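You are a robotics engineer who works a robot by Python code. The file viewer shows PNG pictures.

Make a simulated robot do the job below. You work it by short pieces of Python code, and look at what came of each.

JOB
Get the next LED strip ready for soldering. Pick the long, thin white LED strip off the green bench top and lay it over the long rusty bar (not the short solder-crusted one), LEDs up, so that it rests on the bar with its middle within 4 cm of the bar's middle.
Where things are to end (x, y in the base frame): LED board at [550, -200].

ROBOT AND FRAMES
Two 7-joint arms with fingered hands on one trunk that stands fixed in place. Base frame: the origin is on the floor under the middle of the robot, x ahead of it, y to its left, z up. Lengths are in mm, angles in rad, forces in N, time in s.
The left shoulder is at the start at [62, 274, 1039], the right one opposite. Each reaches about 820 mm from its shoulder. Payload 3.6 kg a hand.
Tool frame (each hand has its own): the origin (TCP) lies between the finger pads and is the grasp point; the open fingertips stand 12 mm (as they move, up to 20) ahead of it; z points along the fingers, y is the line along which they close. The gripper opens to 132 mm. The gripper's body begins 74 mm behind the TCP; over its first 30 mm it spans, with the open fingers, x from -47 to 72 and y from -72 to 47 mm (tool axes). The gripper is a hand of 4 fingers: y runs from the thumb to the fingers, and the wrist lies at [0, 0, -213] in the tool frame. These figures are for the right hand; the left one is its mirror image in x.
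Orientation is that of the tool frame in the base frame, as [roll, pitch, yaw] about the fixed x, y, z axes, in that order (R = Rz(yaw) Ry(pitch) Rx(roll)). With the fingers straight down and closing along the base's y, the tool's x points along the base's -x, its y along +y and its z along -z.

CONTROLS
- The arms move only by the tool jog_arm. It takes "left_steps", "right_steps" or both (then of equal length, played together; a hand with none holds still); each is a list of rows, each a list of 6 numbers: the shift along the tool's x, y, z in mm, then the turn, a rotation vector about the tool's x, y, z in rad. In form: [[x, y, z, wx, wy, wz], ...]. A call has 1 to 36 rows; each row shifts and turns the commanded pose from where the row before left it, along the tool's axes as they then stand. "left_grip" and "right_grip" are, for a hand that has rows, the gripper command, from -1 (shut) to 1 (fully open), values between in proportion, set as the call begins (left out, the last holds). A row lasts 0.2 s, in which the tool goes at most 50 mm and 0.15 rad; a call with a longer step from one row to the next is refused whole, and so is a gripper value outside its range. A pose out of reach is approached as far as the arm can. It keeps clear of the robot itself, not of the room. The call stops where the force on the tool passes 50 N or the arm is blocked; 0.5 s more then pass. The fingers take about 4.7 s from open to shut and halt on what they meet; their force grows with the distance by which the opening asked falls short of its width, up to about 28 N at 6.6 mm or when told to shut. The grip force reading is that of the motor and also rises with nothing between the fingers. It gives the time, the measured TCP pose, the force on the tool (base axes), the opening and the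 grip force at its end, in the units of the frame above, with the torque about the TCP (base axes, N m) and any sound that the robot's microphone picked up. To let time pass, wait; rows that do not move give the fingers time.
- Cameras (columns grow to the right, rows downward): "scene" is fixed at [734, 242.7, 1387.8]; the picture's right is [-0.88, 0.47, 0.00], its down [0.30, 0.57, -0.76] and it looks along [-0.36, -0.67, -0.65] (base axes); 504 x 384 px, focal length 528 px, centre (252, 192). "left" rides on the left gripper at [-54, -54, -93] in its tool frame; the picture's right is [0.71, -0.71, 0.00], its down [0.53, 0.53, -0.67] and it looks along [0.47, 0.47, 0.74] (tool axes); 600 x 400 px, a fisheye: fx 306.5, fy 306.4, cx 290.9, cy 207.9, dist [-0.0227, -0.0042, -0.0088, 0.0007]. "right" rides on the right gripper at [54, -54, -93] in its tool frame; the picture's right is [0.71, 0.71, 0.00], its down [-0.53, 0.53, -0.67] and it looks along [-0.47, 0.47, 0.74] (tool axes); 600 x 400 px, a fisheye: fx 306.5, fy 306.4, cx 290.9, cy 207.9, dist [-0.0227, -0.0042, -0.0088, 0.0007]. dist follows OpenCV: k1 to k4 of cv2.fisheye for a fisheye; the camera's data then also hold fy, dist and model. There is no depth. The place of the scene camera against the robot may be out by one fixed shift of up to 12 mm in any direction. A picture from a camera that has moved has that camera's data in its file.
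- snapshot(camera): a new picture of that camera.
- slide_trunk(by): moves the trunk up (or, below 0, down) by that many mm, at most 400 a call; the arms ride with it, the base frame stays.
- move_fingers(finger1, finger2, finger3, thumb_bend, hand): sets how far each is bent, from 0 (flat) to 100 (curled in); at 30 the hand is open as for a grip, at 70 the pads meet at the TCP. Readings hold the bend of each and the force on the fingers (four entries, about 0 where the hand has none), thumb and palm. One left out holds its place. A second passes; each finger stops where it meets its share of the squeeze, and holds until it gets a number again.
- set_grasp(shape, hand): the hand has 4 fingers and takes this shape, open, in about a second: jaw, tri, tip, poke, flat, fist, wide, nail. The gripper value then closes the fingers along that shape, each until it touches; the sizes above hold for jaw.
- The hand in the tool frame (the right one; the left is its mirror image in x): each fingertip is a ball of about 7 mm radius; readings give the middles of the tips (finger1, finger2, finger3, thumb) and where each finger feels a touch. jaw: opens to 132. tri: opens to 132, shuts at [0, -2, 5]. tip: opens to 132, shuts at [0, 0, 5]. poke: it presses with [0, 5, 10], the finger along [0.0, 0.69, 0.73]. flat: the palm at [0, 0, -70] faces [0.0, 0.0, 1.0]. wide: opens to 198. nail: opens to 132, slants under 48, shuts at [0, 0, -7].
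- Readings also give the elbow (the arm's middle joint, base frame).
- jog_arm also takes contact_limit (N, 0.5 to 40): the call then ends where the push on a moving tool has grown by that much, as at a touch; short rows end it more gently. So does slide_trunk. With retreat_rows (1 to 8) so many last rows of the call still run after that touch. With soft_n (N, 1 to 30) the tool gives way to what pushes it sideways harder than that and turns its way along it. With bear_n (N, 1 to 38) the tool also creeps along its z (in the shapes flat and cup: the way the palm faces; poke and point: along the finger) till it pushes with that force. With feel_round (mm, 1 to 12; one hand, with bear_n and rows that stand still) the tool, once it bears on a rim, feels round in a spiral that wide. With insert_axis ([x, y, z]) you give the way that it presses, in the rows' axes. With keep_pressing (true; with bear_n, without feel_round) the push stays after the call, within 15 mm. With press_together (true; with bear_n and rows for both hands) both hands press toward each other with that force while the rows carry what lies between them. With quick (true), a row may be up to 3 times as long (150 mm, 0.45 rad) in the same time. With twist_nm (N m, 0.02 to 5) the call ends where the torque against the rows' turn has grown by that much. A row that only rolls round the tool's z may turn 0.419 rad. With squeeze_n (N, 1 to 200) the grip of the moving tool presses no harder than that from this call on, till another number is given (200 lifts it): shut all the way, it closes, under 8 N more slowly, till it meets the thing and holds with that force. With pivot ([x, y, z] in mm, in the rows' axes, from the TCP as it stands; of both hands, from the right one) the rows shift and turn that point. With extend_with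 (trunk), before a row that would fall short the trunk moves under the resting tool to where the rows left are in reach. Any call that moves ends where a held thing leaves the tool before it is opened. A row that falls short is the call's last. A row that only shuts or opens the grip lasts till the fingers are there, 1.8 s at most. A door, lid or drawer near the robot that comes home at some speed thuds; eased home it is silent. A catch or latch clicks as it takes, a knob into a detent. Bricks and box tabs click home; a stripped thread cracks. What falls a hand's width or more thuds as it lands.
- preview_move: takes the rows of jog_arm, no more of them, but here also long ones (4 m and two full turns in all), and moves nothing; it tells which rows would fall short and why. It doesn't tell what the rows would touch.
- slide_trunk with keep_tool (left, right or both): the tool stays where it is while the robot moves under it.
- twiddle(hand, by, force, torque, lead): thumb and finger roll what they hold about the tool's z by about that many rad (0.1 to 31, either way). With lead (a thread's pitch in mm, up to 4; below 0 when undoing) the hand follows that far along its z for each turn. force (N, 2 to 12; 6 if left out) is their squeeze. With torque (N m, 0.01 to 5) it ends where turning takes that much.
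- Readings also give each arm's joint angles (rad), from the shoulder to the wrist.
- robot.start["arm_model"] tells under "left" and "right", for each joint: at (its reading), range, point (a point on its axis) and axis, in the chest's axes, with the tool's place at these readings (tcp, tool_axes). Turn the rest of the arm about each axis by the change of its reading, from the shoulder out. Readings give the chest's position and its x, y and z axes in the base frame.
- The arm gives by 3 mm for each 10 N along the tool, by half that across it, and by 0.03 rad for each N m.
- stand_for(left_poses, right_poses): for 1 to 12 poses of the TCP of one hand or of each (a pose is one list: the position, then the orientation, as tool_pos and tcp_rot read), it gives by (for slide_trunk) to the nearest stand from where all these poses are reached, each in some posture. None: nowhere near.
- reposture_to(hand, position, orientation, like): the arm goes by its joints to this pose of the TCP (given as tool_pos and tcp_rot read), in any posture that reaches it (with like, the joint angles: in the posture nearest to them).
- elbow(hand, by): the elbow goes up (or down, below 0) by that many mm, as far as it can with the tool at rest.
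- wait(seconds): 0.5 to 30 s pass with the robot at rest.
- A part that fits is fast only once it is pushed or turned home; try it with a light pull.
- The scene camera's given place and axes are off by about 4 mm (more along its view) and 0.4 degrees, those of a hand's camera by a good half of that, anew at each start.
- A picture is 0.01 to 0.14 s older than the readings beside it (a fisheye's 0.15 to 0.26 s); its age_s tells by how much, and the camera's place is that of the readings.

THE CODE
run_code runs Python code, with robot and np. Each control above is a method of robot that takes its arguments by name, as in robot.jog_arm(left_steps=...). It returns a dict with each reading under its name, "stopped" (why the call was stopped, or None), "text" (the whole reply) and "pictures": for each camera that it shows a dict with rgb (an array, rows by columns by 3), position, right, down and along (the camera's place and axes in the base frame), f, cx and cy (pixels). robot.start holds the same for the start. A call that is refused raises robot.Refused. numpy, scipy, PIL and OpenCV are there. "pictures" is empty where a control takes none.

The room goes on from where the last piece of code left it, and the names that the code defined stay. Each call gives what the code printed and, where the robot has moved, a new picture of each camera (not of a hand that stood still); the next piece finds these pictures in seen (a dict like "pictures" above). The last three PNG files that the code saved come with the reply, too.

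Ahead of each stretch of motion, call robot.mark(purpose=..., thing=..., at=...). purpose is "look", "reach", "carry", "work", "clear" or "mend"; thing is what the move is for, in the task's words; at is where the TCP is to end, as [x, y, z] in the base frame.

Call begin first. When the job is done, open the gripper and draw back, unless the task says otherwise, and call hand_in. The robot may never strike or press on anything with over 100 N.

Request:
begin()

```text
The code runs in /workdir/runs/start0.
time_s: 0.0
left_tool_pos: [351.0, -53.3, 1005.6]
left_tcp_rot: [3.141, -0.002, 3.14]
left_ft_force: [-0.3, 0.3, 0.8]
left_moment: [-0.01, -0.01, 0.03]
left_finger_gap: 132.0
left_grasp_force: 0.1
left_shape: jaw
left_bend: [30.0, 30.0, 30.0, 30.0]
left_finger forces: [0.1, 0.0, 0.0, 0.0, 0.0, 0.1]
left_fingertips: [[-73.5, -0.1, 4.7], [0.3, 73.0, 4.9], [73.0, -0.3, 5.7], [-0.2, -72.8, 5.1]]
left_joint angles: [1.998, 0.367, -1.044, 1.541, -1.243, 1.803, 0.112]
left_elbow: [352.8, 227.1, 1142.0]
right_tool_pos: [331.1, -501.4, 947.3]
right_tcp_rot: [-3.141, -0.002, -3.141]
right_ft_force: [0.5, 0.3, -0.2]
right_moment: [0.0, 0.05, 0.0]
right_finger_gap: 131.7
right_grasp_force: 0.0
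right_shape: jaw
right_bend: [30.0, 30.0, 30.0, 30.0]
right_finger forces: [0.0, 0.0, 0.0, 0.0, 0.0, 0.1]
right_fingertips: [[71.7, -0.2, 4.5], [-0.7, 72.5, 4.9], [-72.4, -0.3, 5.4], [0.3, -72.6, 4.8]]
right_joint angles: [-0.002, 1.709, 0.492, 1.918, 1.843, -1.881, -1.141]
right_elbow: [74.4, -592.0, 1065.2]
trunk travel left (down, up): [-291.0, 384.0]
chest position: [22.3, -0.3, 1014.5]
chest axes: [[0.9947, -0.0002, -0.1027], [0.0002, 1.0, 0.0001], [0.1027, -0.0001, 0.9947]]
at 0 s; pictures: scene, right, left
```

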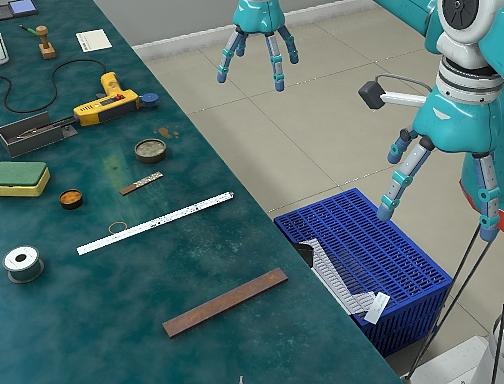

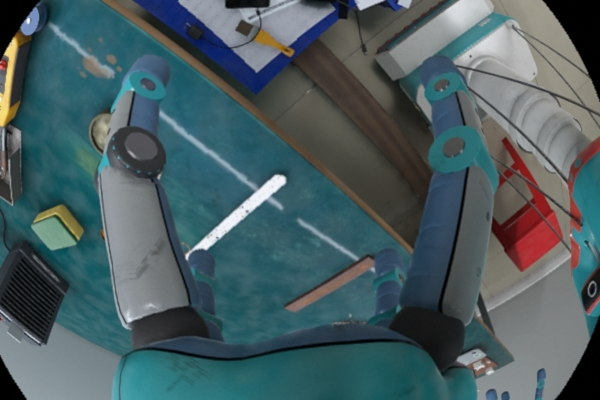

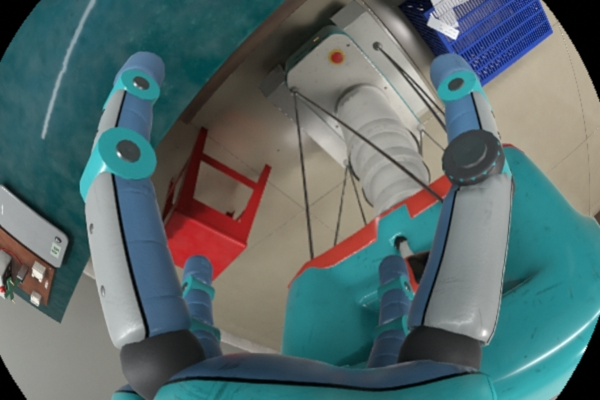

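```python
from PIL import Image
import cv2, json
print(robot.start.keys())
P=robot.start['pictures']
for k,v in P.items():
    print(k,{a:(b if a!='rgb' else b.shape) for a,b in v.items()})
print(robot.start['arm_model'])
print(robot.start['text'])
Image.fromarray(P['scene']['rgb']).resize((1512,1152),Image.LANCZOS).save('s0.png')
Image.fromarray(P['right']['rgb']).resize((1800,1200),Image.LANCZOS).save('r0.png')
```

```text
dict_keys(['stopped', 'text', 'time_s', 'left_tool_pos', 'left_tcp_rot', 'left_ft_force', 'left_moment', 'left_finger_gap', 'left_grasp_force', 'left_shape', 'left_bend', 'left_finger forces', 'left_fingertips', 'left_joint angles', 'left_elbow', 'right_tool_pos', 'right_tcp_rot', 'right_ft_force', 'right_moment', 'right_finger_gap', 'right_grasp_force', 'right_shape', 'right_bend', 'right_finger forces', 'right_fingertips', 'right_joint angles', 'right_elbow', 'trunk travel left (down, up)', 'chest position', 'chest axes', 'pictures', 'arm_model'])
scene {'position': array([ 734. ,  242.7, 1387.8]), 'right': array([-0.8835,  0.4684,  0.    ]), 'down': array([ 0.3043,  0.5741, -0.7601]), 'along': array([-0.356 , -0.6716, -0.6498]), 'f': 527.5, 'cx': 252.0, 'cy': 192.0, 'age_s': 0.043, 'rgb': (384, 504, 3)}
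right {'position': array([ 279.2, -554.5, 1041.6]), 'right': array([-0.7075,  0.7067, -0.0009]), 'down': array([0.5254, 0.5268, 0.6682]), 'along': array([ 0.4728,  0.4722, -0.744 ]), 'f': 306.5, 'cx': 290.9, 'cy': 207.9, 'fy': 306.4, 'dist': array([-0.0227, -0.0042, -0.0088,  0.0007]), 'model': 'fisheye', 'age_s': 0.18, 'rgb': (400, 600, 3)}
left {'position': array([ 405.9, -106.5, 1098.7]), 'right': array([-0.7073, -0.7069, -0.0009]), 'down': array([-0.5255,  0.5249,  0.6696]), 'along': array([-0.4728,  0.4741, -0.7427]), 'f': 306.5, 'cx': 290.9, 'cy': 207.9, 'fy': 306.4, 'dist': array([-0.0227, -0.0042, -0.0088,  0.0007]), 'model': 'fisheye', 'age_s': 0.172, 'rgb': (400, 600, 3)}
{'left': {'at': [1.99927, 0.36565, -1.04336, 1.54095, -1.2418, 1.80258, 0.11083], 'range': [[-1.15192, 2.96706], [-0.40143, 2.56563], [-2.56563, 2.56563], [0.03491, 2.51327], [-2.86234, 2.86234], [-2.00713, 2.00713], [-3.00197, 3.00197]], 'point': [[19.1, 214.7, 1.4], [37.3, 274.3, 28.6], [122.3, 268.7, 67.6], [315.8, 227.5, 164.4], [330.4, 137.4, 196.4], [304.8, -52.0, 239.0], [310.4, -52.0, 184.3]], 'axis': [[0.0002, -0.9554, -0.2955], [-0.4161, -0.2687, 0.8687], [-0.9073, 0.0598, -0.4162], [0.3897, -0.2517, -0.8859], [0.1306, 0.9673, -0.2174], [0.9887, -0.1106, 0.1017], [-0.1023, 0.0, 0.9948]], 'slides': [False, False, False, False, False, False, False], 'tcp': [326.6, -52.0, 27.2], 'tool_axes': [[-0.9948, -0.0001, -0.1023], [-0.0001, 1.0, 0.0], [0.1023, 0.0, -0.9948]]}, 'right': {'at': [-0.00157, 1.70885, 0.49148, 1.91777, 1.8422, -1.88129, -1.14145], 'range': [[-1.15192, 2.96706], [-0.40143, 2.56563], [-2.56563, 2.56563], [0.03491, 2.51327], [-2.86234, 2.86234], [-2.00713, 2.00713], [-3.00197, 3.00197]], 'point': [[19.1, -214.5, 1.4], [19.0, -282.5, 1.5], [19.0, -375.2, 14.3], [44.6, -589.7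, 58.0], [129.8, -579.6, 102.6], [292.3, -501.7, 179.4], [297.9, -501.7, 124.7]], 'axis': [[-0.0002, -0.9553, 0.2956], [-1.0, 0.0005, 0.0007], [-0.0004, -0.9905, 0.1377], [-0.4713, 0.1216, 0.8735], [0.8295, 0.3976, 0.3922], [0.415, -0.9088, 0.0435], [0.1024, -0.0008, -0.9947]], 'slides': [False, False, False, False, False, False, False], 'tcp': [314.1, -501.9, -32.4], 'tool_axes': [[-0.9947, -0.001, -0.1024], [-0.0009, 1.0, -0.0009], [0.1024, -0.0008, -0.9947]]}}
time_s: 0.0
left_tool_pos: [351.0, -53.3, 1005.6]
left_tcp_rot: [3.141, -0.002, 3.14]
left_ft_force: [-0.3, 0.3, 0.8]
left_moment: [-0.01, -0.01, 0.03]
left_finger_gap: 132.0
left_grasp_force: 0.1
left_shape: jaw
left_bend: [30.0, 30.0, 30.0, 30.0]
left_finger forces: [0.1, 0.0, 0.0, 0.0, 0.0, 0.1]
left_fingertips: [[-73.5, -0.1, 4.7], [0.3, 73.0, 4.9], [73.0, -0.3, 5.7], [-0.2, -72.8, 5.1]]
left_joint angles: [1.998, 0.367, -1.044, 1.541, -1.243, 1.803, 0.112]
left_elbow: [352.8, 227.1, 1142.0]
right_tool_pos: [331.1, -501.4, 947.3]
right_tcp_rot: [-3.141, -0.002, -3.141]
right_ft_force: [0.5, 0.3, -0.2]
right_moment: [0.0, 0.05, 0.0]
right_finger_gap: 131.7
right_grasp_force: 0.0
right_shape: jaw
right_bend: [30.0, 30.0, 30.0, 30.0]
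right_finger forces: [0.0, 0.0, 0.0, 0.0, 0.0, 0.1]
right_fingertips: [[71.7, -0.2, 4.5], [-0.7, 72.5, 4.9], [-72.4, -0.3, 5.4], [0.3, -72.6, 4.8]]
right_joint angles: [-0.002, 1.709, 0.492, 1.918, 1.843, -1.881, -1.141]
right_elbow: [74.4, -592.0, 1065.2]
trunk travel left (down, up): [-291.0, 384.0]
chest position: [22.3, -0.3, 1014.5]
chest axes: [[0.9947, -0.0002, -0.1027], [0.0002, 1.0, 0.0001], [0.1027, -0.0001, 0.9947]]
at 0 s; pictures: s0.png, r0.png
```

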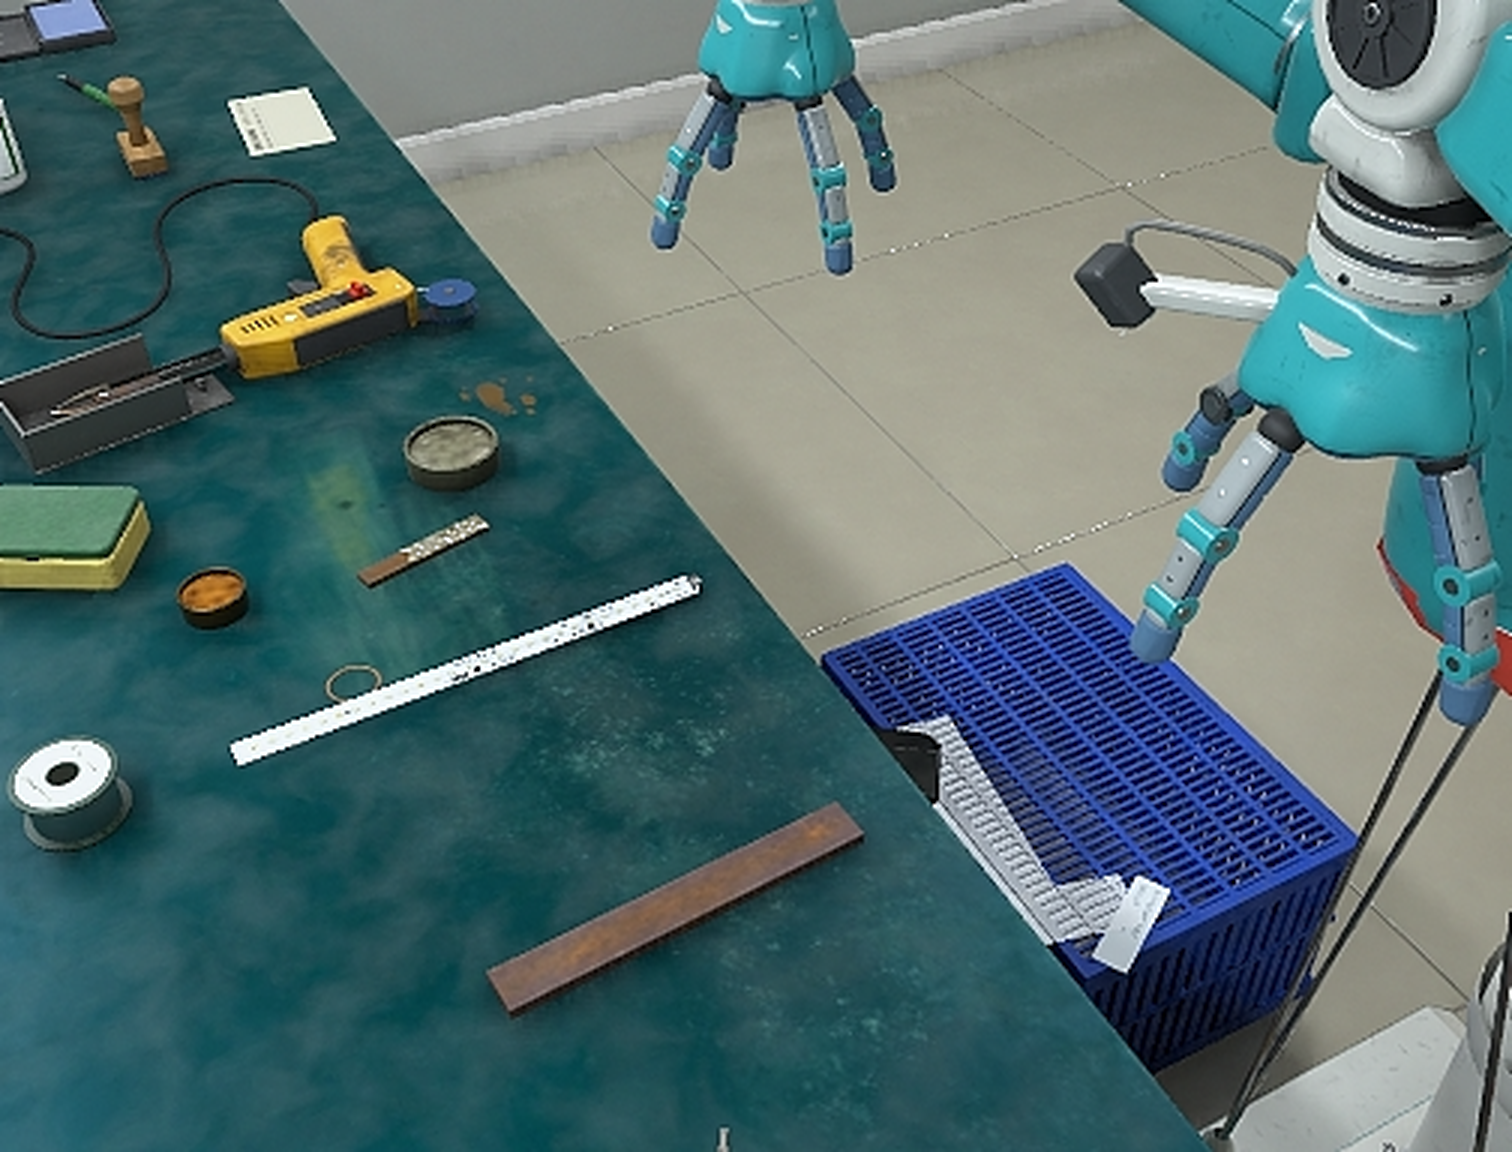

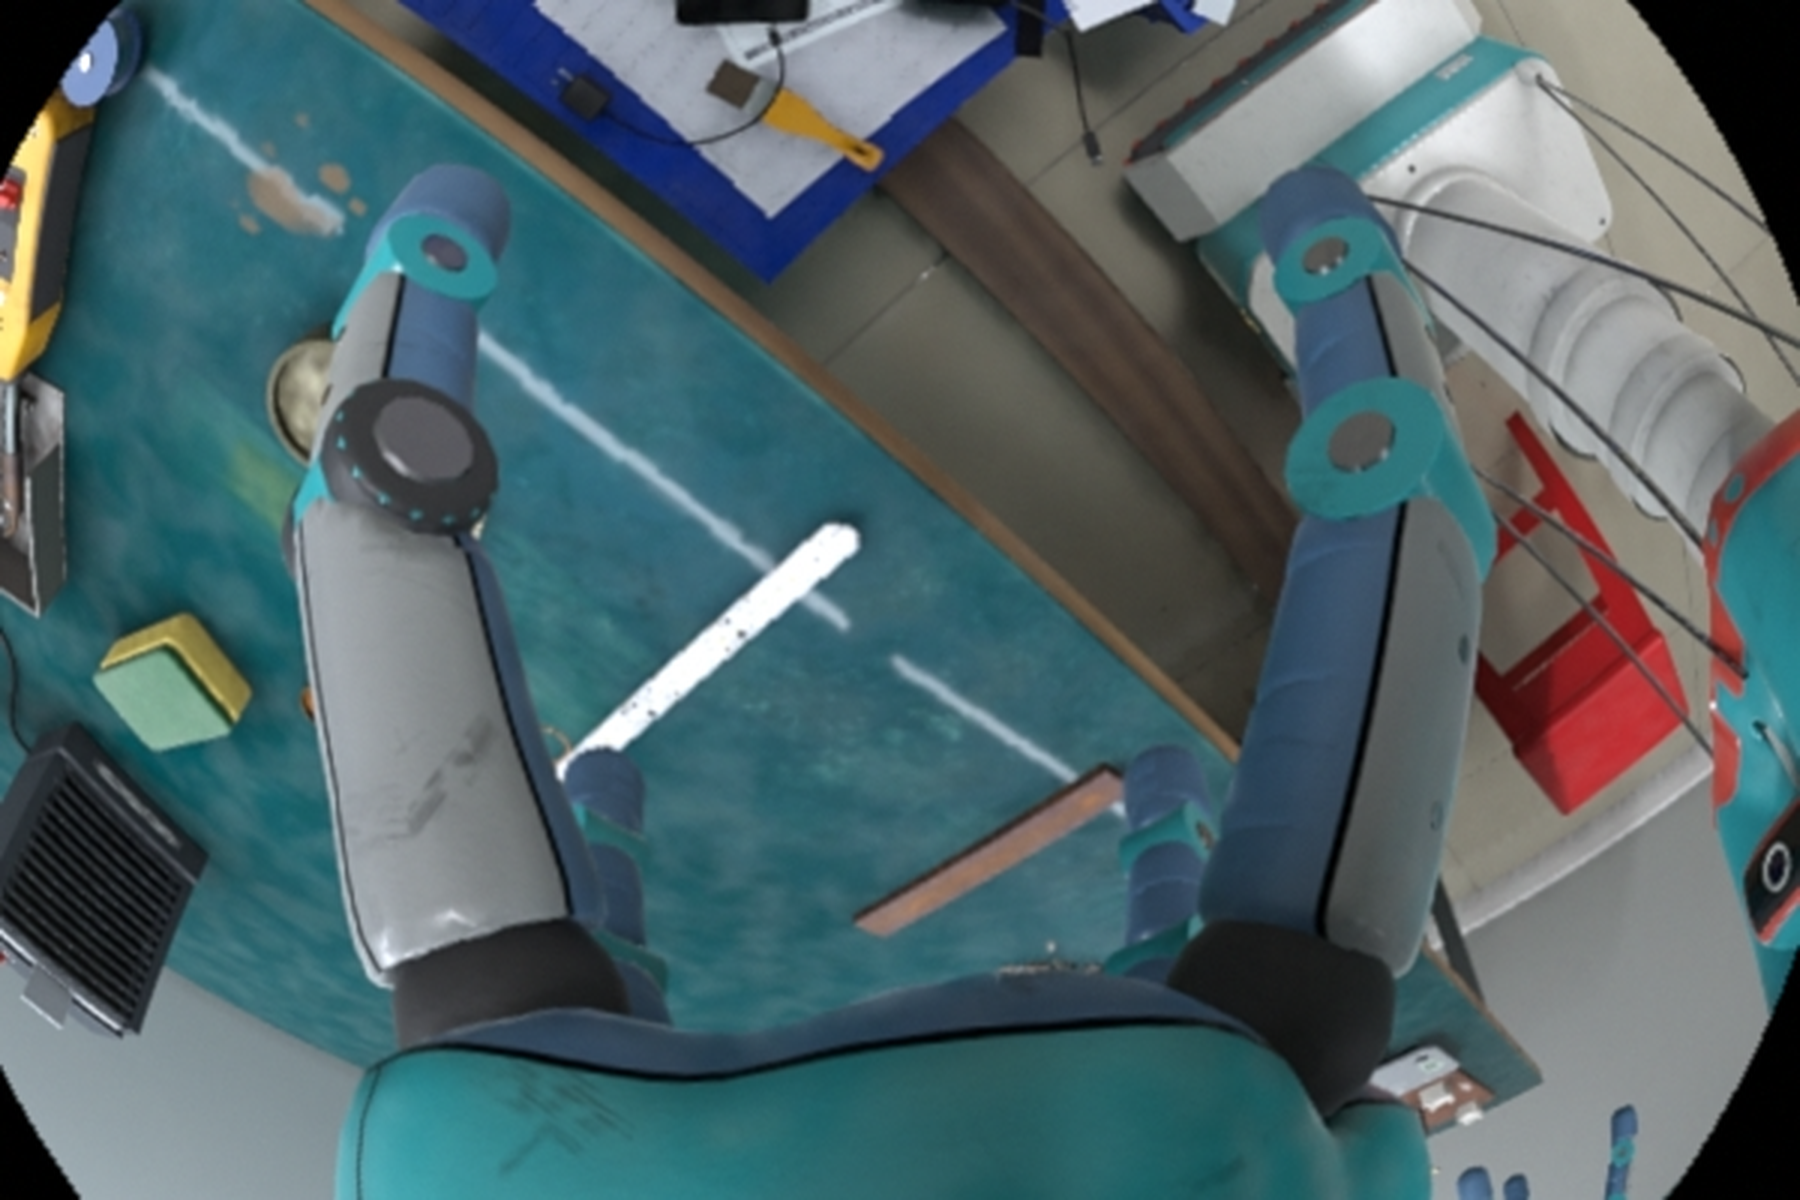

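```python
from scipy.spatial.transform import Rotation as Rot
def ray(c,u,v):
    if c.get('model')=='fisheye':
        K=np.array([[c['f'],0,c['cx']],[0,c['fy'],c['cy']],[0,0,1.]])
        x=(u-c['cx'])/c['f']; y=(v-c['cy'])/c['fy']
        td=np.hypot(x,y); t=td; k=c['dist']
        for i in range(30):
            t=td/(1+k[0]*t**2+k[1]*t**4+k[2]*t**6+k[3]*t**8)
        d=np.sin(t)*(x*c['right']+y*c['down'])/max(td,1e-9)+np.cos(t)*c['along']
    else:
        d=(u-c['cx'])/c['f']*c['right']+(v-c['cy'])/c['f']*c['down']+c['along']
    return np.array(c['position'],float),d/np.linalg.norm(d)
def proj(c,p):
    d=np.array(p,float)-c['position']; x,y,z=d@c['right'],d@c['down'],d@c['along']
    if c.get('model')=='fisheye':
        r=np.hypot(x,y); t=np.arctan2(r,z); k=c['dist']
        td=t*(1+k[0]*t**2+k[1]*t**4+k[2]*t**6+k[3]*t**8)
        return np.stack([c['cx']+c['f']*td*x/r,c['cy']+c['fy']*td*y/r],-1)
    return np.stack([c['cx']+c['f']*x/z,c['cy']+c['f']*y/z],-1)
def tri(*rs):
    A=np.zeros((3,3));b=np.zeros(3)
    for o,d in rs:
        M=np.eye(3)-np.outer(d,d);A+=M;b+=M@o
    p=np.linalg.solve(A,b)
    return p,[float(np.linalg.norm(np.cross(p-o,d))) for o,d in rs]
def onz(c,u,v,z):
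    o,d=ray(c,u,v);return o+d*(z-o[2])/d[2]
def avg(cam,n=8):
    L=[robot.snapshot(camera=cam)['pictures'][cam] for i in range(n)]
    c=dict(L[-1]); c['rgb']=np.mean([l['rgb'].astype(float) for l in L],0).round().astype(np.uint8); return c
def crop(c,box,s,name):
    im=Image.fromarray(c['rgb']).crop(box); im.resize((im.width*s,im.height*s),Image.BICUBIC).save(name)
S0=avg('scene');R0=avg('right')
f=lambda u,v:(u/3-.5,v/3-.5)
for n,a,b in [('strip near end',(698,583),(850,530)),('bar far -y',(487,972),(856,920)),('bar far +y',(511,1011),(882,937)),('bar near -y',(835,802),(1108,768)),('stain',(494,398),(280,200)),('stain2',(528,401),(335,178))]:
    print(n,tri(ray(S0,*f(*a)),ray(R0,*f(*b))))
for h in ['left','right']:
    Rm=Rot.from_euler('xyz',robot.start[h+'_tcp_rot']).as_matrix()
    for t in robot.start[h+'_fingertips']:
        p=np.array(robot.start[h+'_tool_pos'])+Rm@np.array(t)
        print(h,p,(proj(S0,p)+.5)*3)
crop(S0,(65,175,250,270),9,'a.png');crop(S0,(150,255,300,350),10,'b.png');crop(R0,(170,160,400,330),7,'c.png')
```

```text
strip near end (array([ 427.19941697, -416.97188317,  762.81225095]), [1.8862295883732285, 1.886229588373342])
bar far -y (array([ 637.26718297, -212.45207585,  759.88256288]), [0.1770500336478043, 0.1770500336478082])
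bar far +y (array([ 636.90625427, -187.33847837,  761.65187749]), [1.9469432594648497, 1.9469432594647338])
bar near -y (array([ 441.09641929, -227.03045689,  761.38374614]), [1.692987978873358, 1.6929879788732498])
stain (array([ 463.21824922, -664.85607317,  760.48366928]), [0.49547405102759007, 0.4954740510274976])
stain2 (array([ 443.31835038, -649.03308599,  760.6044822 ]), [0.1801808445392561, 0.1801808445392967])
left [ 424.49020485  -53.51425917 1000.75295106] [1137.73715043  662.05232446]
left [ 350.8065558    19.70329186 1000.74387428] [1446.48899343  723.40096531]
left [ 277.98836584  -53.48033986 1000.04583451] [1439.19274762  541.19145667]
left [ 351.07377278 -126.0971745  1000.456466  ] [1169.66761415  493.28173576]
right [ 259.39127635 -501.64516538  942.94352823] [874.23935241 191.56574486]
right [ 331.7471469  -428.90252047  942.35564336] [830.58434232 274.16160695]
right [ 403.48922254 -501.66029859  941.75538964] [658.70062568 248.11144191]
right [ 330.83351504 -574.00300267  942.543637  ] [715.01506755 169.3368692 ]
at 0 s; pictures: a.png, b.png, c.png
```

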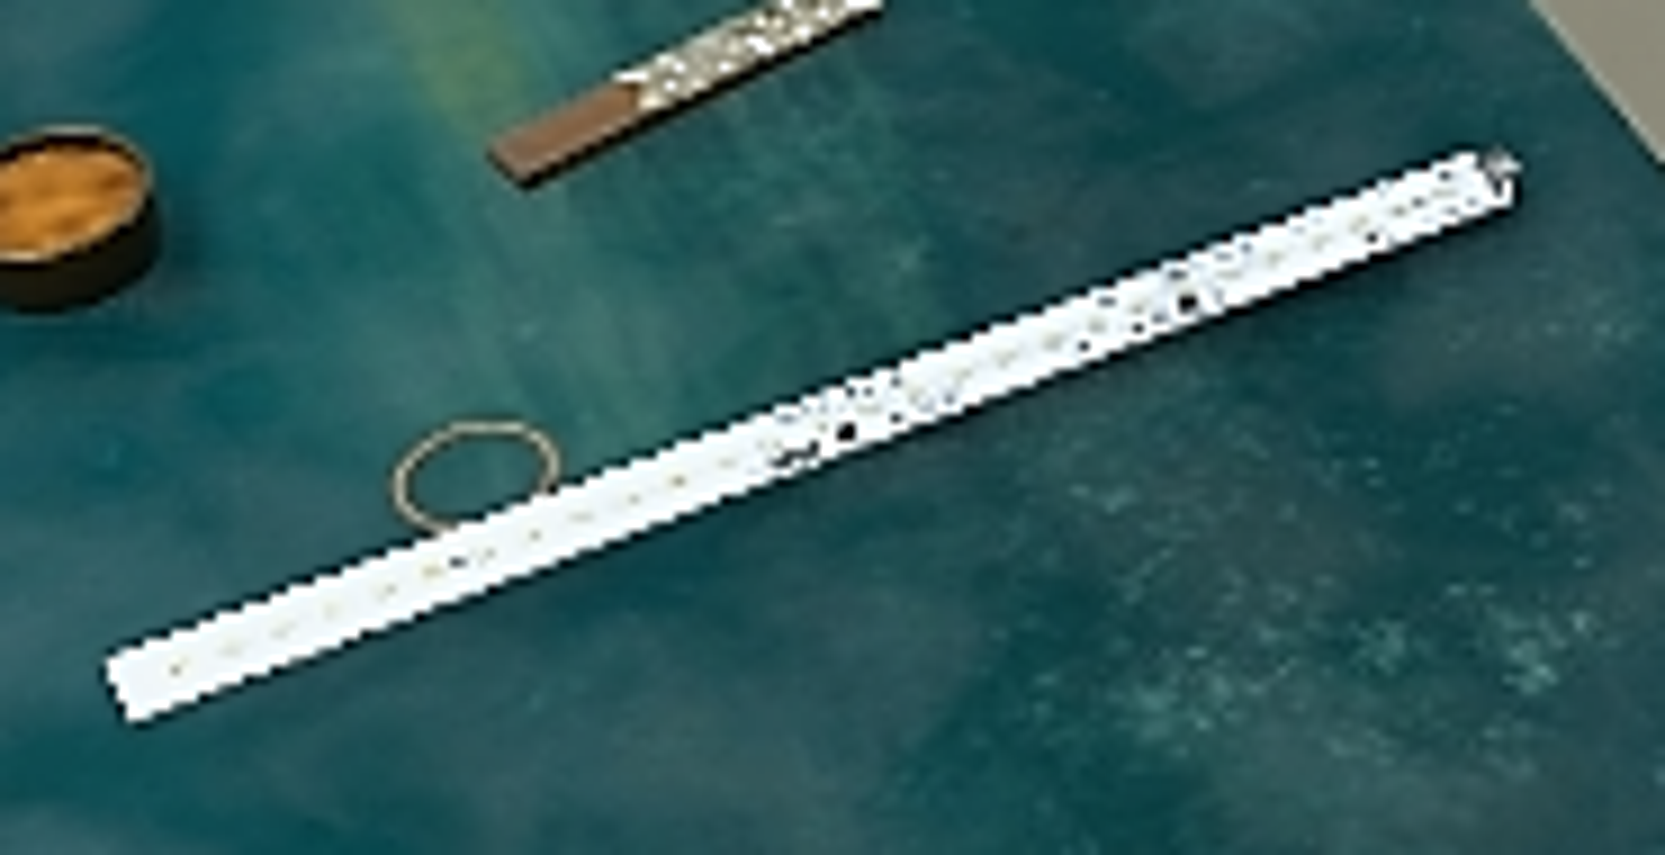

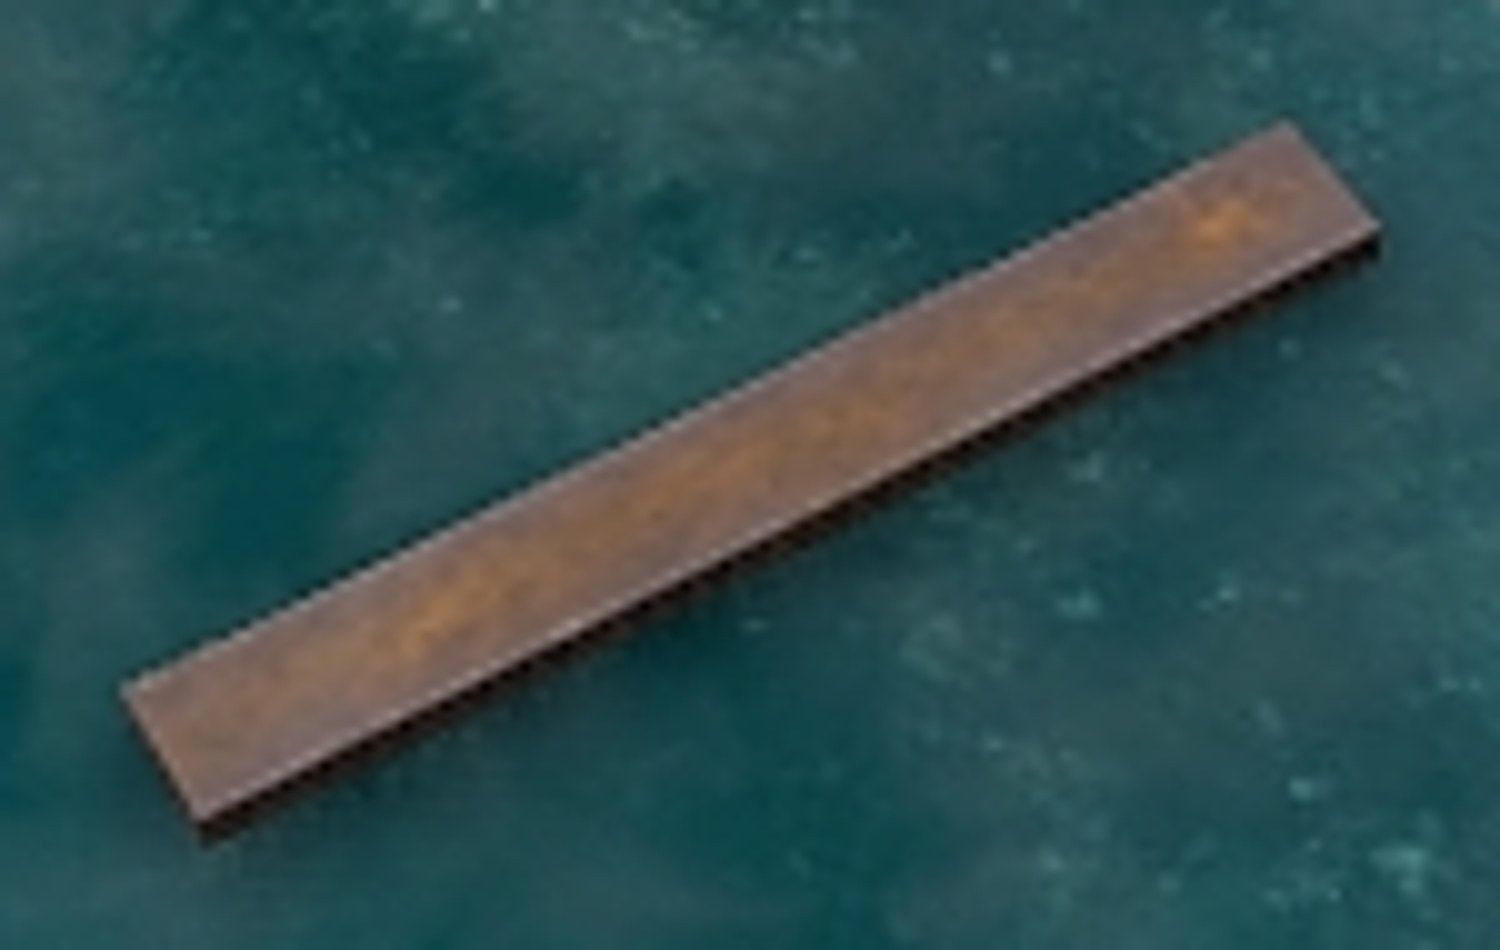

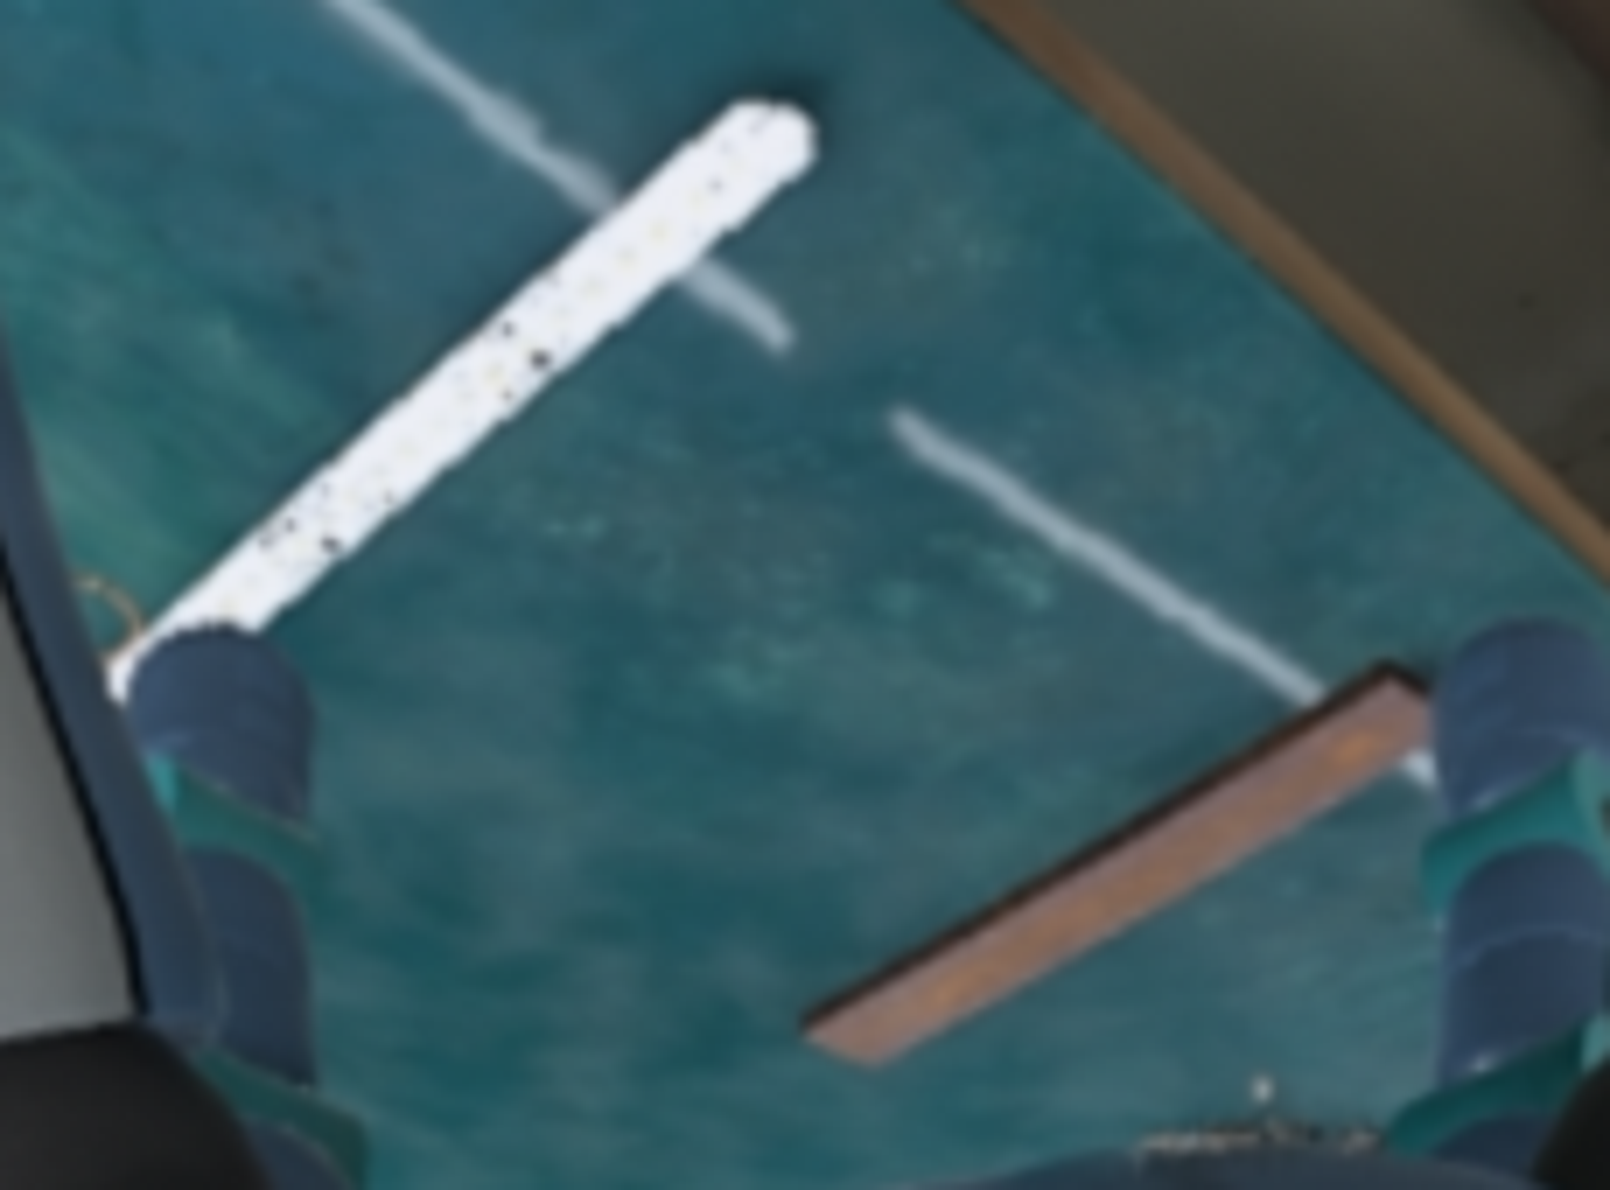

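```python
crop(S0,(205,25,310,100),12,'a.png');crop(S0,(365,120,504,250),10,'b.png');crop(S0,(205,180,245,215),30,'c.png')
```

```text
at 0 s; pictures: a.png, b.png, c.png
```

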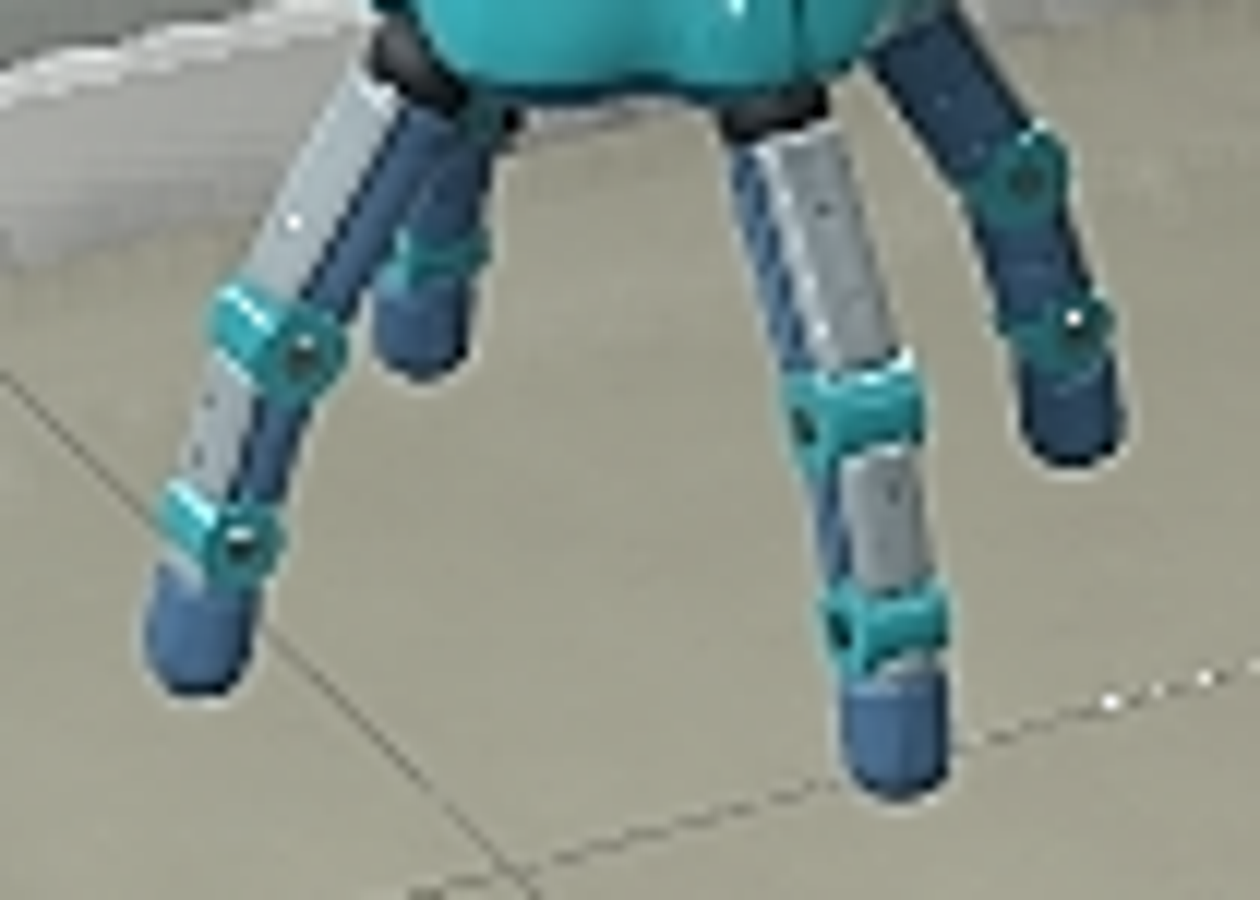

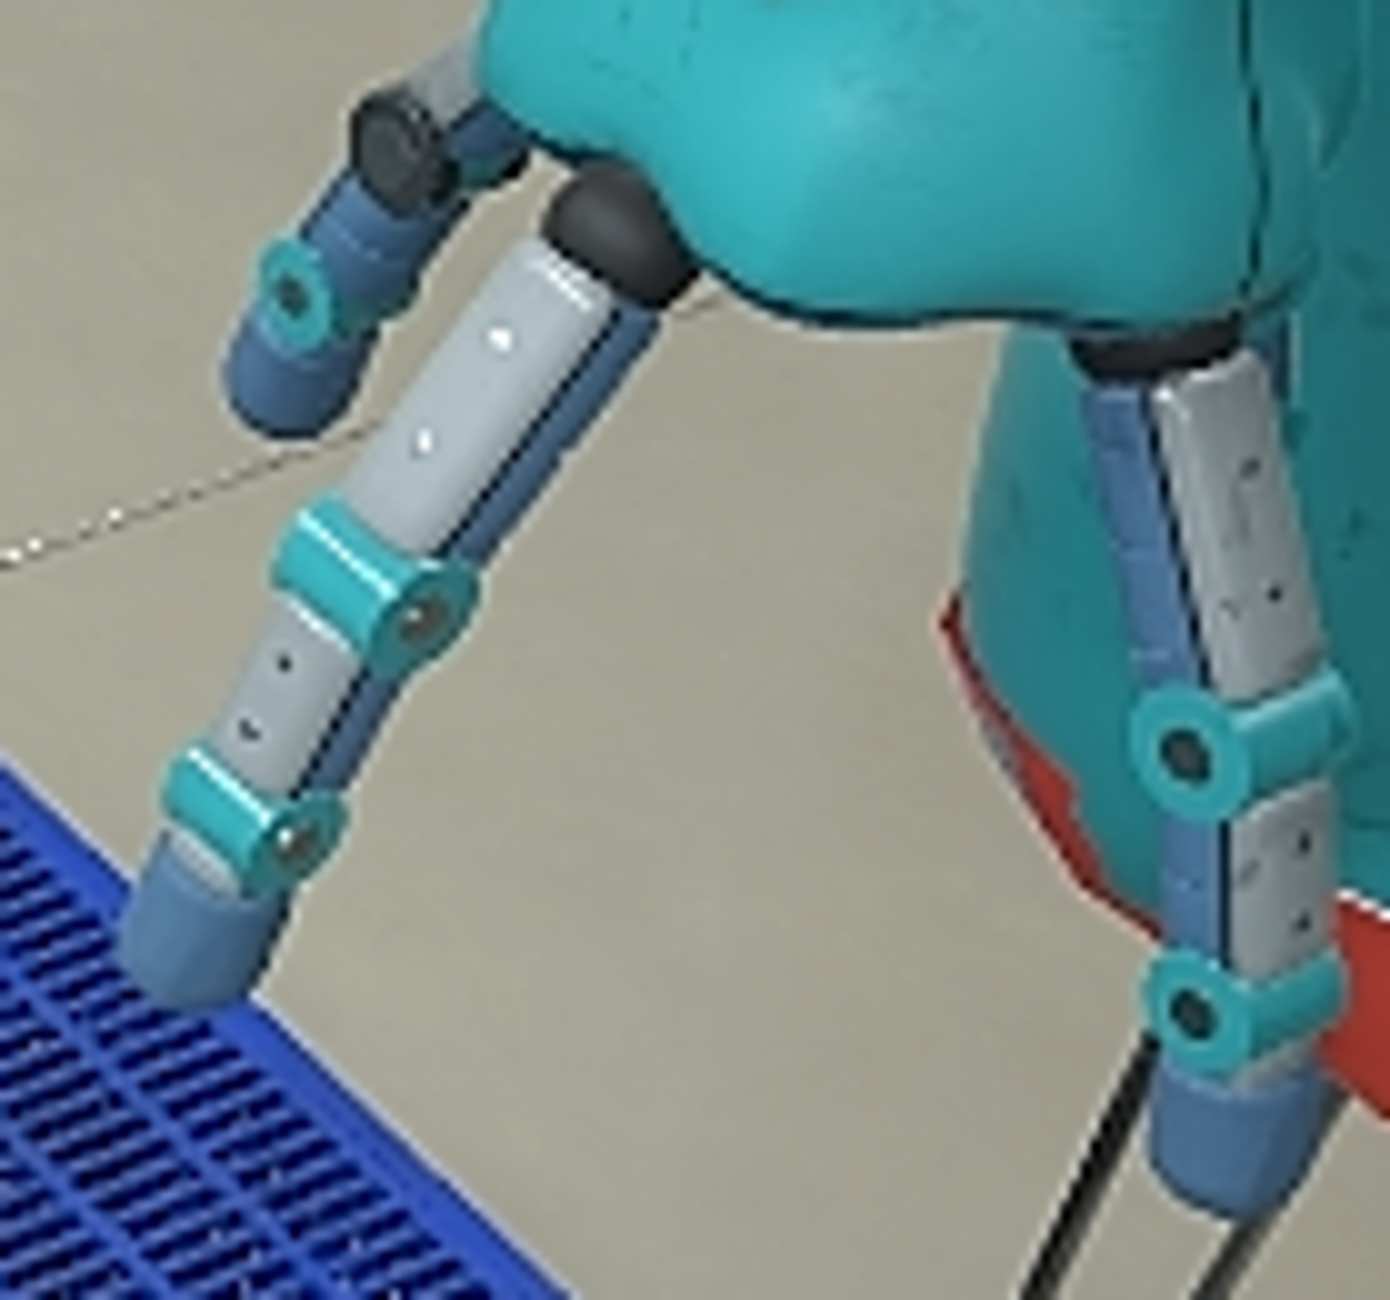

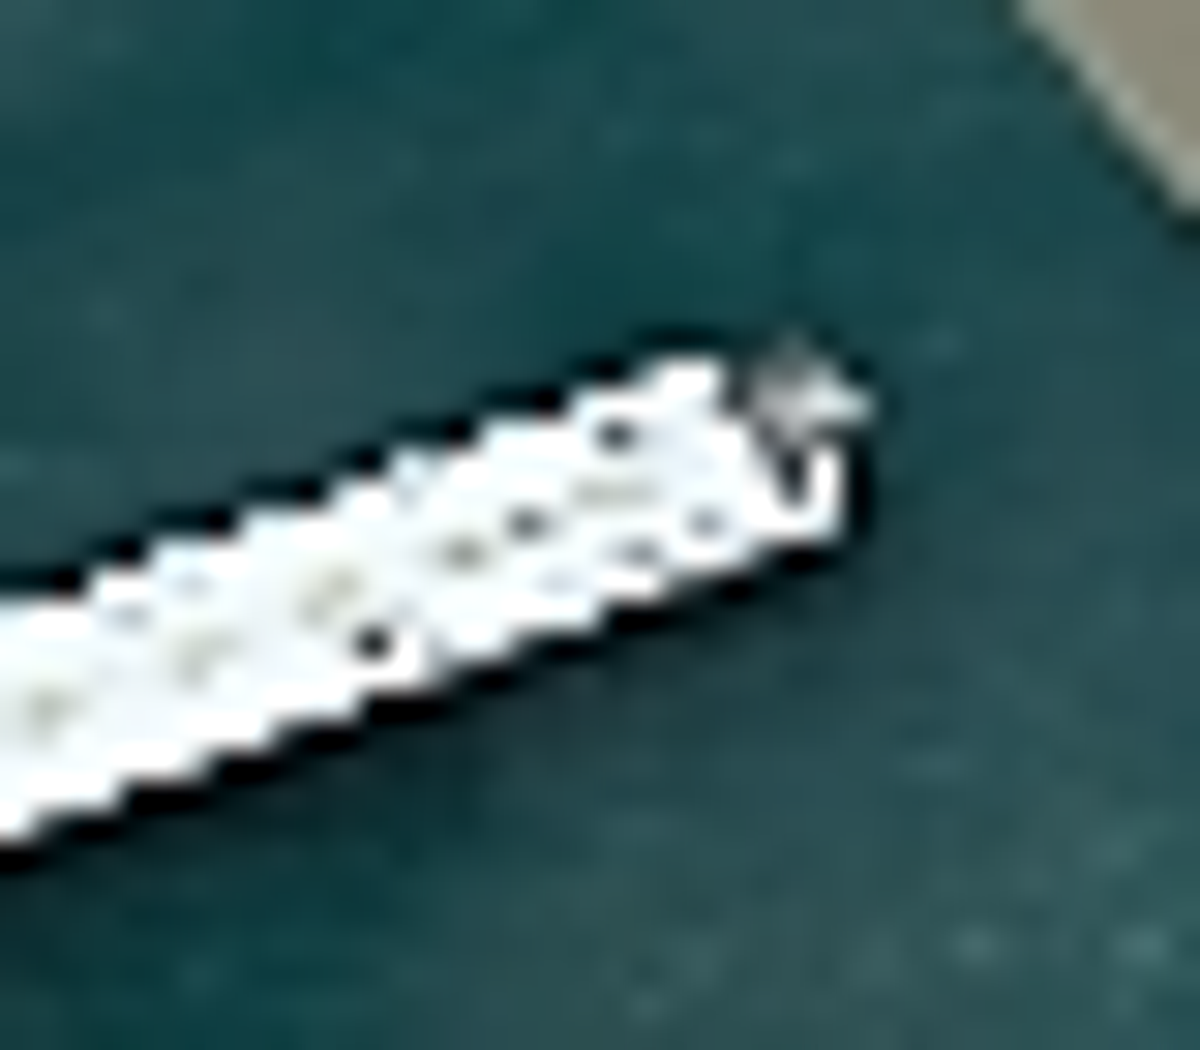

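```python
from scipy.optimize import least_squares
np.set_printoptions(precision=2,suppress=True)
def px(box,s): return lambda u,v:(box[0]+u/s-.5,box[1]+v/s-.5)
fa=px((205,25),12);fb=px((365,120),10)
def tips(r,h):
    Rm=Rot.from_euler('xyz',r[h+'_tcp_rot']).as_matrix()
    return np.array(r[h+'_tool_pos'])+np.array(r[h+'_fingertips'])@Rm.T
tl=tips(robot.start,'left');tr=tips(robot.start,'right')
obs=[(tl[0],fb(198,940)),(tl[1],fb(1235,1140)),(tl[3],fb(290,377)),(tr[0],fa(1073,422)),(tr[1],fa(897,748)),(tr[2],fa(198,645)),(tr[3],fa(422,335))]
def adj(c,x):
    d=dict(c);Rm=Rot.from_rotvec(x[3:6]).as_matrix()
    d['position']=c['position']+x[:3]
    for k in('right','down','along'):d[k]=Rm@c[k]
    return d
sa=px((65,175),9);sb=px((150,255),10);rc=px((170,160),7)
pairs={'chip1':(sa(1187,302),rc(540,358)),'chip2':(sa(847,432),rc(330,544)),'barfar-':(sb(122,690),rc(806,1034)),'barfar+':(sb(200,823),rc(875,1068)),'barnear-':(sb(1285,120),rc(1390,676)),'rust':(sb(1225,222),rc(1350,748)),'stain':(f(494,398),f(280,200)),'stain2':(f(528,401),f(335,178))}
def res(x):
    c=adj(S0,x); r=[(proj(c,p)-np.array(u))/0.7 for p,u in obs]
    return np.concatenate(r+[x[:3]/8,x[3:]/0.005])
sol=least_squares(res,np.zeros(6),x_scale=[1,1,1,.001,.001,.001]);print(sol.x[:3],sol.x[3:]*1000,sol.fun)
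SX=sol.x;S1=adj(S0,SX)
for n,(a,b) in pairs.items(): print(n,tri(ray(S1,*a),ray(R0,*b)))
for z in (750,755):
    sc=np.array([onz(S1,*sa(*p),z+2) for p in [(104,660),(133,723),(1513,203),(1480,148)]])
    bc=np.array([onz(S1,*sb(*p),z+5) for p in [(122,690),(200,823),(1381,226),(1285,120)]])
    print(z,sc,sc.mean(0),'\n',bc,bc.mean(0))
    print('ring',[onz(S1,*sa(*p),z+1) for p in [(395,490),(555,465),(480,425),(478,478)]])
```

```text
[ 4.99  0.21 -8.45] [-2.95 -1.2  -1.41] [-0.43 -0.08 -0.1  -0.09  0.63  0.75 -0.85 -0.32 -0.34 -0.21  0.6   0.05
  0.48 -0.18  0.62  0.03 -1.06 -0.59 -0.24 -0.28]
chip1 (array([ 503.43, -410.43,  757.12]), [0.42982496861943076, 0.4298249686192682])
chip2 (array([ 574.54, -408.03,  756.04]), [0.5472121352326607, 0.5472121352325097])
barfar- (array([ 642.81, -208.82,  758.83]), [1.1094703582726895, 1.1094703582727508])
barfar+ (array([ 641.63, -183.16,  759.6 ]), [0.50398497650324, 0.5039849765031238])
barnear- (array([ 446.  , -224.45,  758.51]), [0.23721820387842174, 0.23721820387838435])
rust (array([ 465.63, -210.51,  759.59]), [0.5588100245074782, 0.5588100245073079])
stain (array([ 467.46, -667.35,  753.73]), [0.6972852772590967, 0.6972852772592387])
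stain2 (array([ 447.41, -651.4 ,  753.62]), [0.202547970903639, 0.2025479709036879])
750 [[ 713.73 -419.9   752.  ]
 [ 712.95 -401.93  752.  ]
 [ 431.96 -412.53  752.  ]
 [ 430.27 -431.08  752.  ]] [ 572.23 -416.36  752.  ] 
 [[ 643.02 -212.48  755.  ]
 [ 641.29 -186.7   755.  ]
 [ 442.39 -201.63  755.  ]
 [ 444.56 -227.2   755.  ]] [ 542.82 -207.    755.  ]
ring [array([ 654.38, -439.18,  751.  ]), array([ 625.62, -431.47,  751.  ]), array([ 634.91, -448.9 ,  751.  ]), array([ 639.58, -434.93,  751.  ])]
755 [[ 713.93 -414.62  757.  ]
 [ 713.15 -396.79  757.  ]
 [ 434.4  -407.3   757.  ]
 [ 432.74 -425.7   757.  ]] [ 573.56 -411.11  757.  ] 
 [[ 643.79 -208.83  760.  ]
 [ 642.07 -183.26  760.  ]
 [ 444.77 -198.07  760.  ]
 [ 446.92 -223.43  760.  ]] [ 544.39 -203.4   760.  ]
ring [array([ 655.05, -433.75,  756.  ]), array([ 626.52, -426.1 ,  756.  ]), array([ 635.74, -443.4 ,  756.  ]), array([ 640.37, -429.54,  756.  ])]
at 0 s; pictures: none, as the robot has not moved
```

```python
def pose(r,h='right'): return np.array(r[h+'_tool_pos'],float),Rot.from_euler('xyz',r[h+'_tcp_rot'])
def down(deg): return Rot.from_euler('xyz',[np.pi,0,np.pi+np.radians(deg)])
def rows_from(ps,Rs):
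    out=[]
    for i in range(1,len(ps)):
        out.append(list(map(float,np.r_[Rs[i-1].inv().apply(ps[i]-ps[i-1]),(Rs[i-1].inv()*Rs[i]).as_rotvec()])))
    return out
from math import comb
def path(p0,Ra,ctrl,Rb,n,ease=True):
    C=[p0]+[np.array(c,float) for c in ctrl];m=len(C)-1
    t=np.linspace(0,1,n+1); s=t*t*(3-2*t) if ease else t
    ps=[sum(comb(m,k)*a**k*(1-a)**(m-k)*C[k] for k in range(m+1)) for a in s]
    rv=(Ra.inv()*Rb).as_rotvec()
    return rows_from(ps,[Ra*Rot.from_rotvec(rv*a) for a in s])
def show(r):
    print('\n'.join(l for l in r['text'].split('\n') if not l.startswith('left') and not l.startswith('chest')));print('stopped',r['stopped'])
p,Rr=pose(robot.start)
rows=path(p,Rr,[[540,-425,930],[572,-412,805]],down(2.2),16)
pv=robot.preview_move(right_steps=rows);print(pv['text'])
print(robot.preview_move(right_steps=rows_from([p,np.array([572,-412,805.]),np.array([572,-412,752.]),np.array([572,-412,805.]),np.array([544,-204,805.]),np.array([544,-204,757.])],[Rr,down(2.2),down(2.2),down(2.2),down(4.3),down(4.3)]))['text'])
```

```text
every row is in reach
right fingertips at the last pose, as now bent (base frame): [[501.0, -415.0, 802.0], [570.0, -341.0, 802.0], [645.0, -410.0, 802.0], [575.0, -486.0, 802.0]]
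every row is in reach
right fingertips at the last pose, as now bent (base frame): [[473.0, -210.0, 754.0], [539.0, -133.0, 754.0], [616.0, -199.0, 754.0], [550.0, -277.0, 754.0]]
at 0 s; pictures: scene
```

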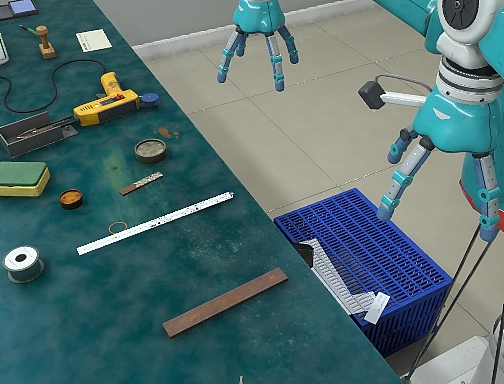

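```python
robot.mark(purpose='reach',thing='long thin white LED strip',at=[572,-412,755])
r=robot.set_grasp(shape='nail',hand='right');show(r)
r=robot.jog_arm(right_steps=rows,right_grip=-1+2*30/132);show(r)
r1=r
R1=avg('right');Sx=avg('scene')
crop(R1,(0,0,600,400),3,'a.png');crop(Sx,(50,100,280,290),6,'b.png')
```

```text
time_s: 0.9
right_tool_pos: [331.0, -501.0, 947.0]
right_tcp_rot: [-3.141, -0.002, -3.141]
right_ft_force: [-1.0, 0.5, 0.1]
right_moment: [0.04, 0.02, -0.04]
right_finger_gap: 131.8
right_grasp_force: 0.1
right_shape: nail
right_bend: [6.0, 30.0, 6.0, 24.0]
right_finger forces: [0.0, 0.0, 0.0, 0.0, 0.0, 0.0]
right_fingertips: [[94.7, 0.7, -8.5], [-0.7, 72.5, 4.9], [-94.8, -0.1, -8.7], [0.3, -72.6, 4.8]]
right_joint angles: [-0.002, 1.709, 0.49, 1.92, 1.843, -1.881, -1.14]
right_elbow: [74.4, -592.0, 1065.2]
trunk travel left (down, up): [-291.0, 384.0]
stopped None
time_s: 5.5
right_tool_pos: [572.5, -411.3, 808.9]
right_tcp_rot: [3.138, 0.0, -3.105]
right_ft_force: [-0.2, 0.2, 0.3]
right_moment: [0.01, 0.0, -0.01]
right_finger_gap: 31.5
right_grasp_force: 0.0
right_shape: nail
right_bend: [5.0, 66.0, 5.0, 54.0]
right_finger forces: [0.0, 0.0, 0.0, 0.1, 0.1, 0.0]
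right_fingertips: [[96.0, 0.0, -8.8], [0.0, 21.8, -7.3], [-95.3, 0.5, -8.4], [-0.8, -22.3, -7.5]]
right_joint angles: [1.19, 1.04, -0.819, 1.208, 1.377, -1.707, -1.248]
right_elbow: [291.7, -488.9, 988.0]
right joints allow a turn about the tool's z of: [4.363, -1.745]
trunk travel left (down, up): [-291.0, 384.0]
stopped None
at 6 s; pictures: scene, right, a.png, b.png
```

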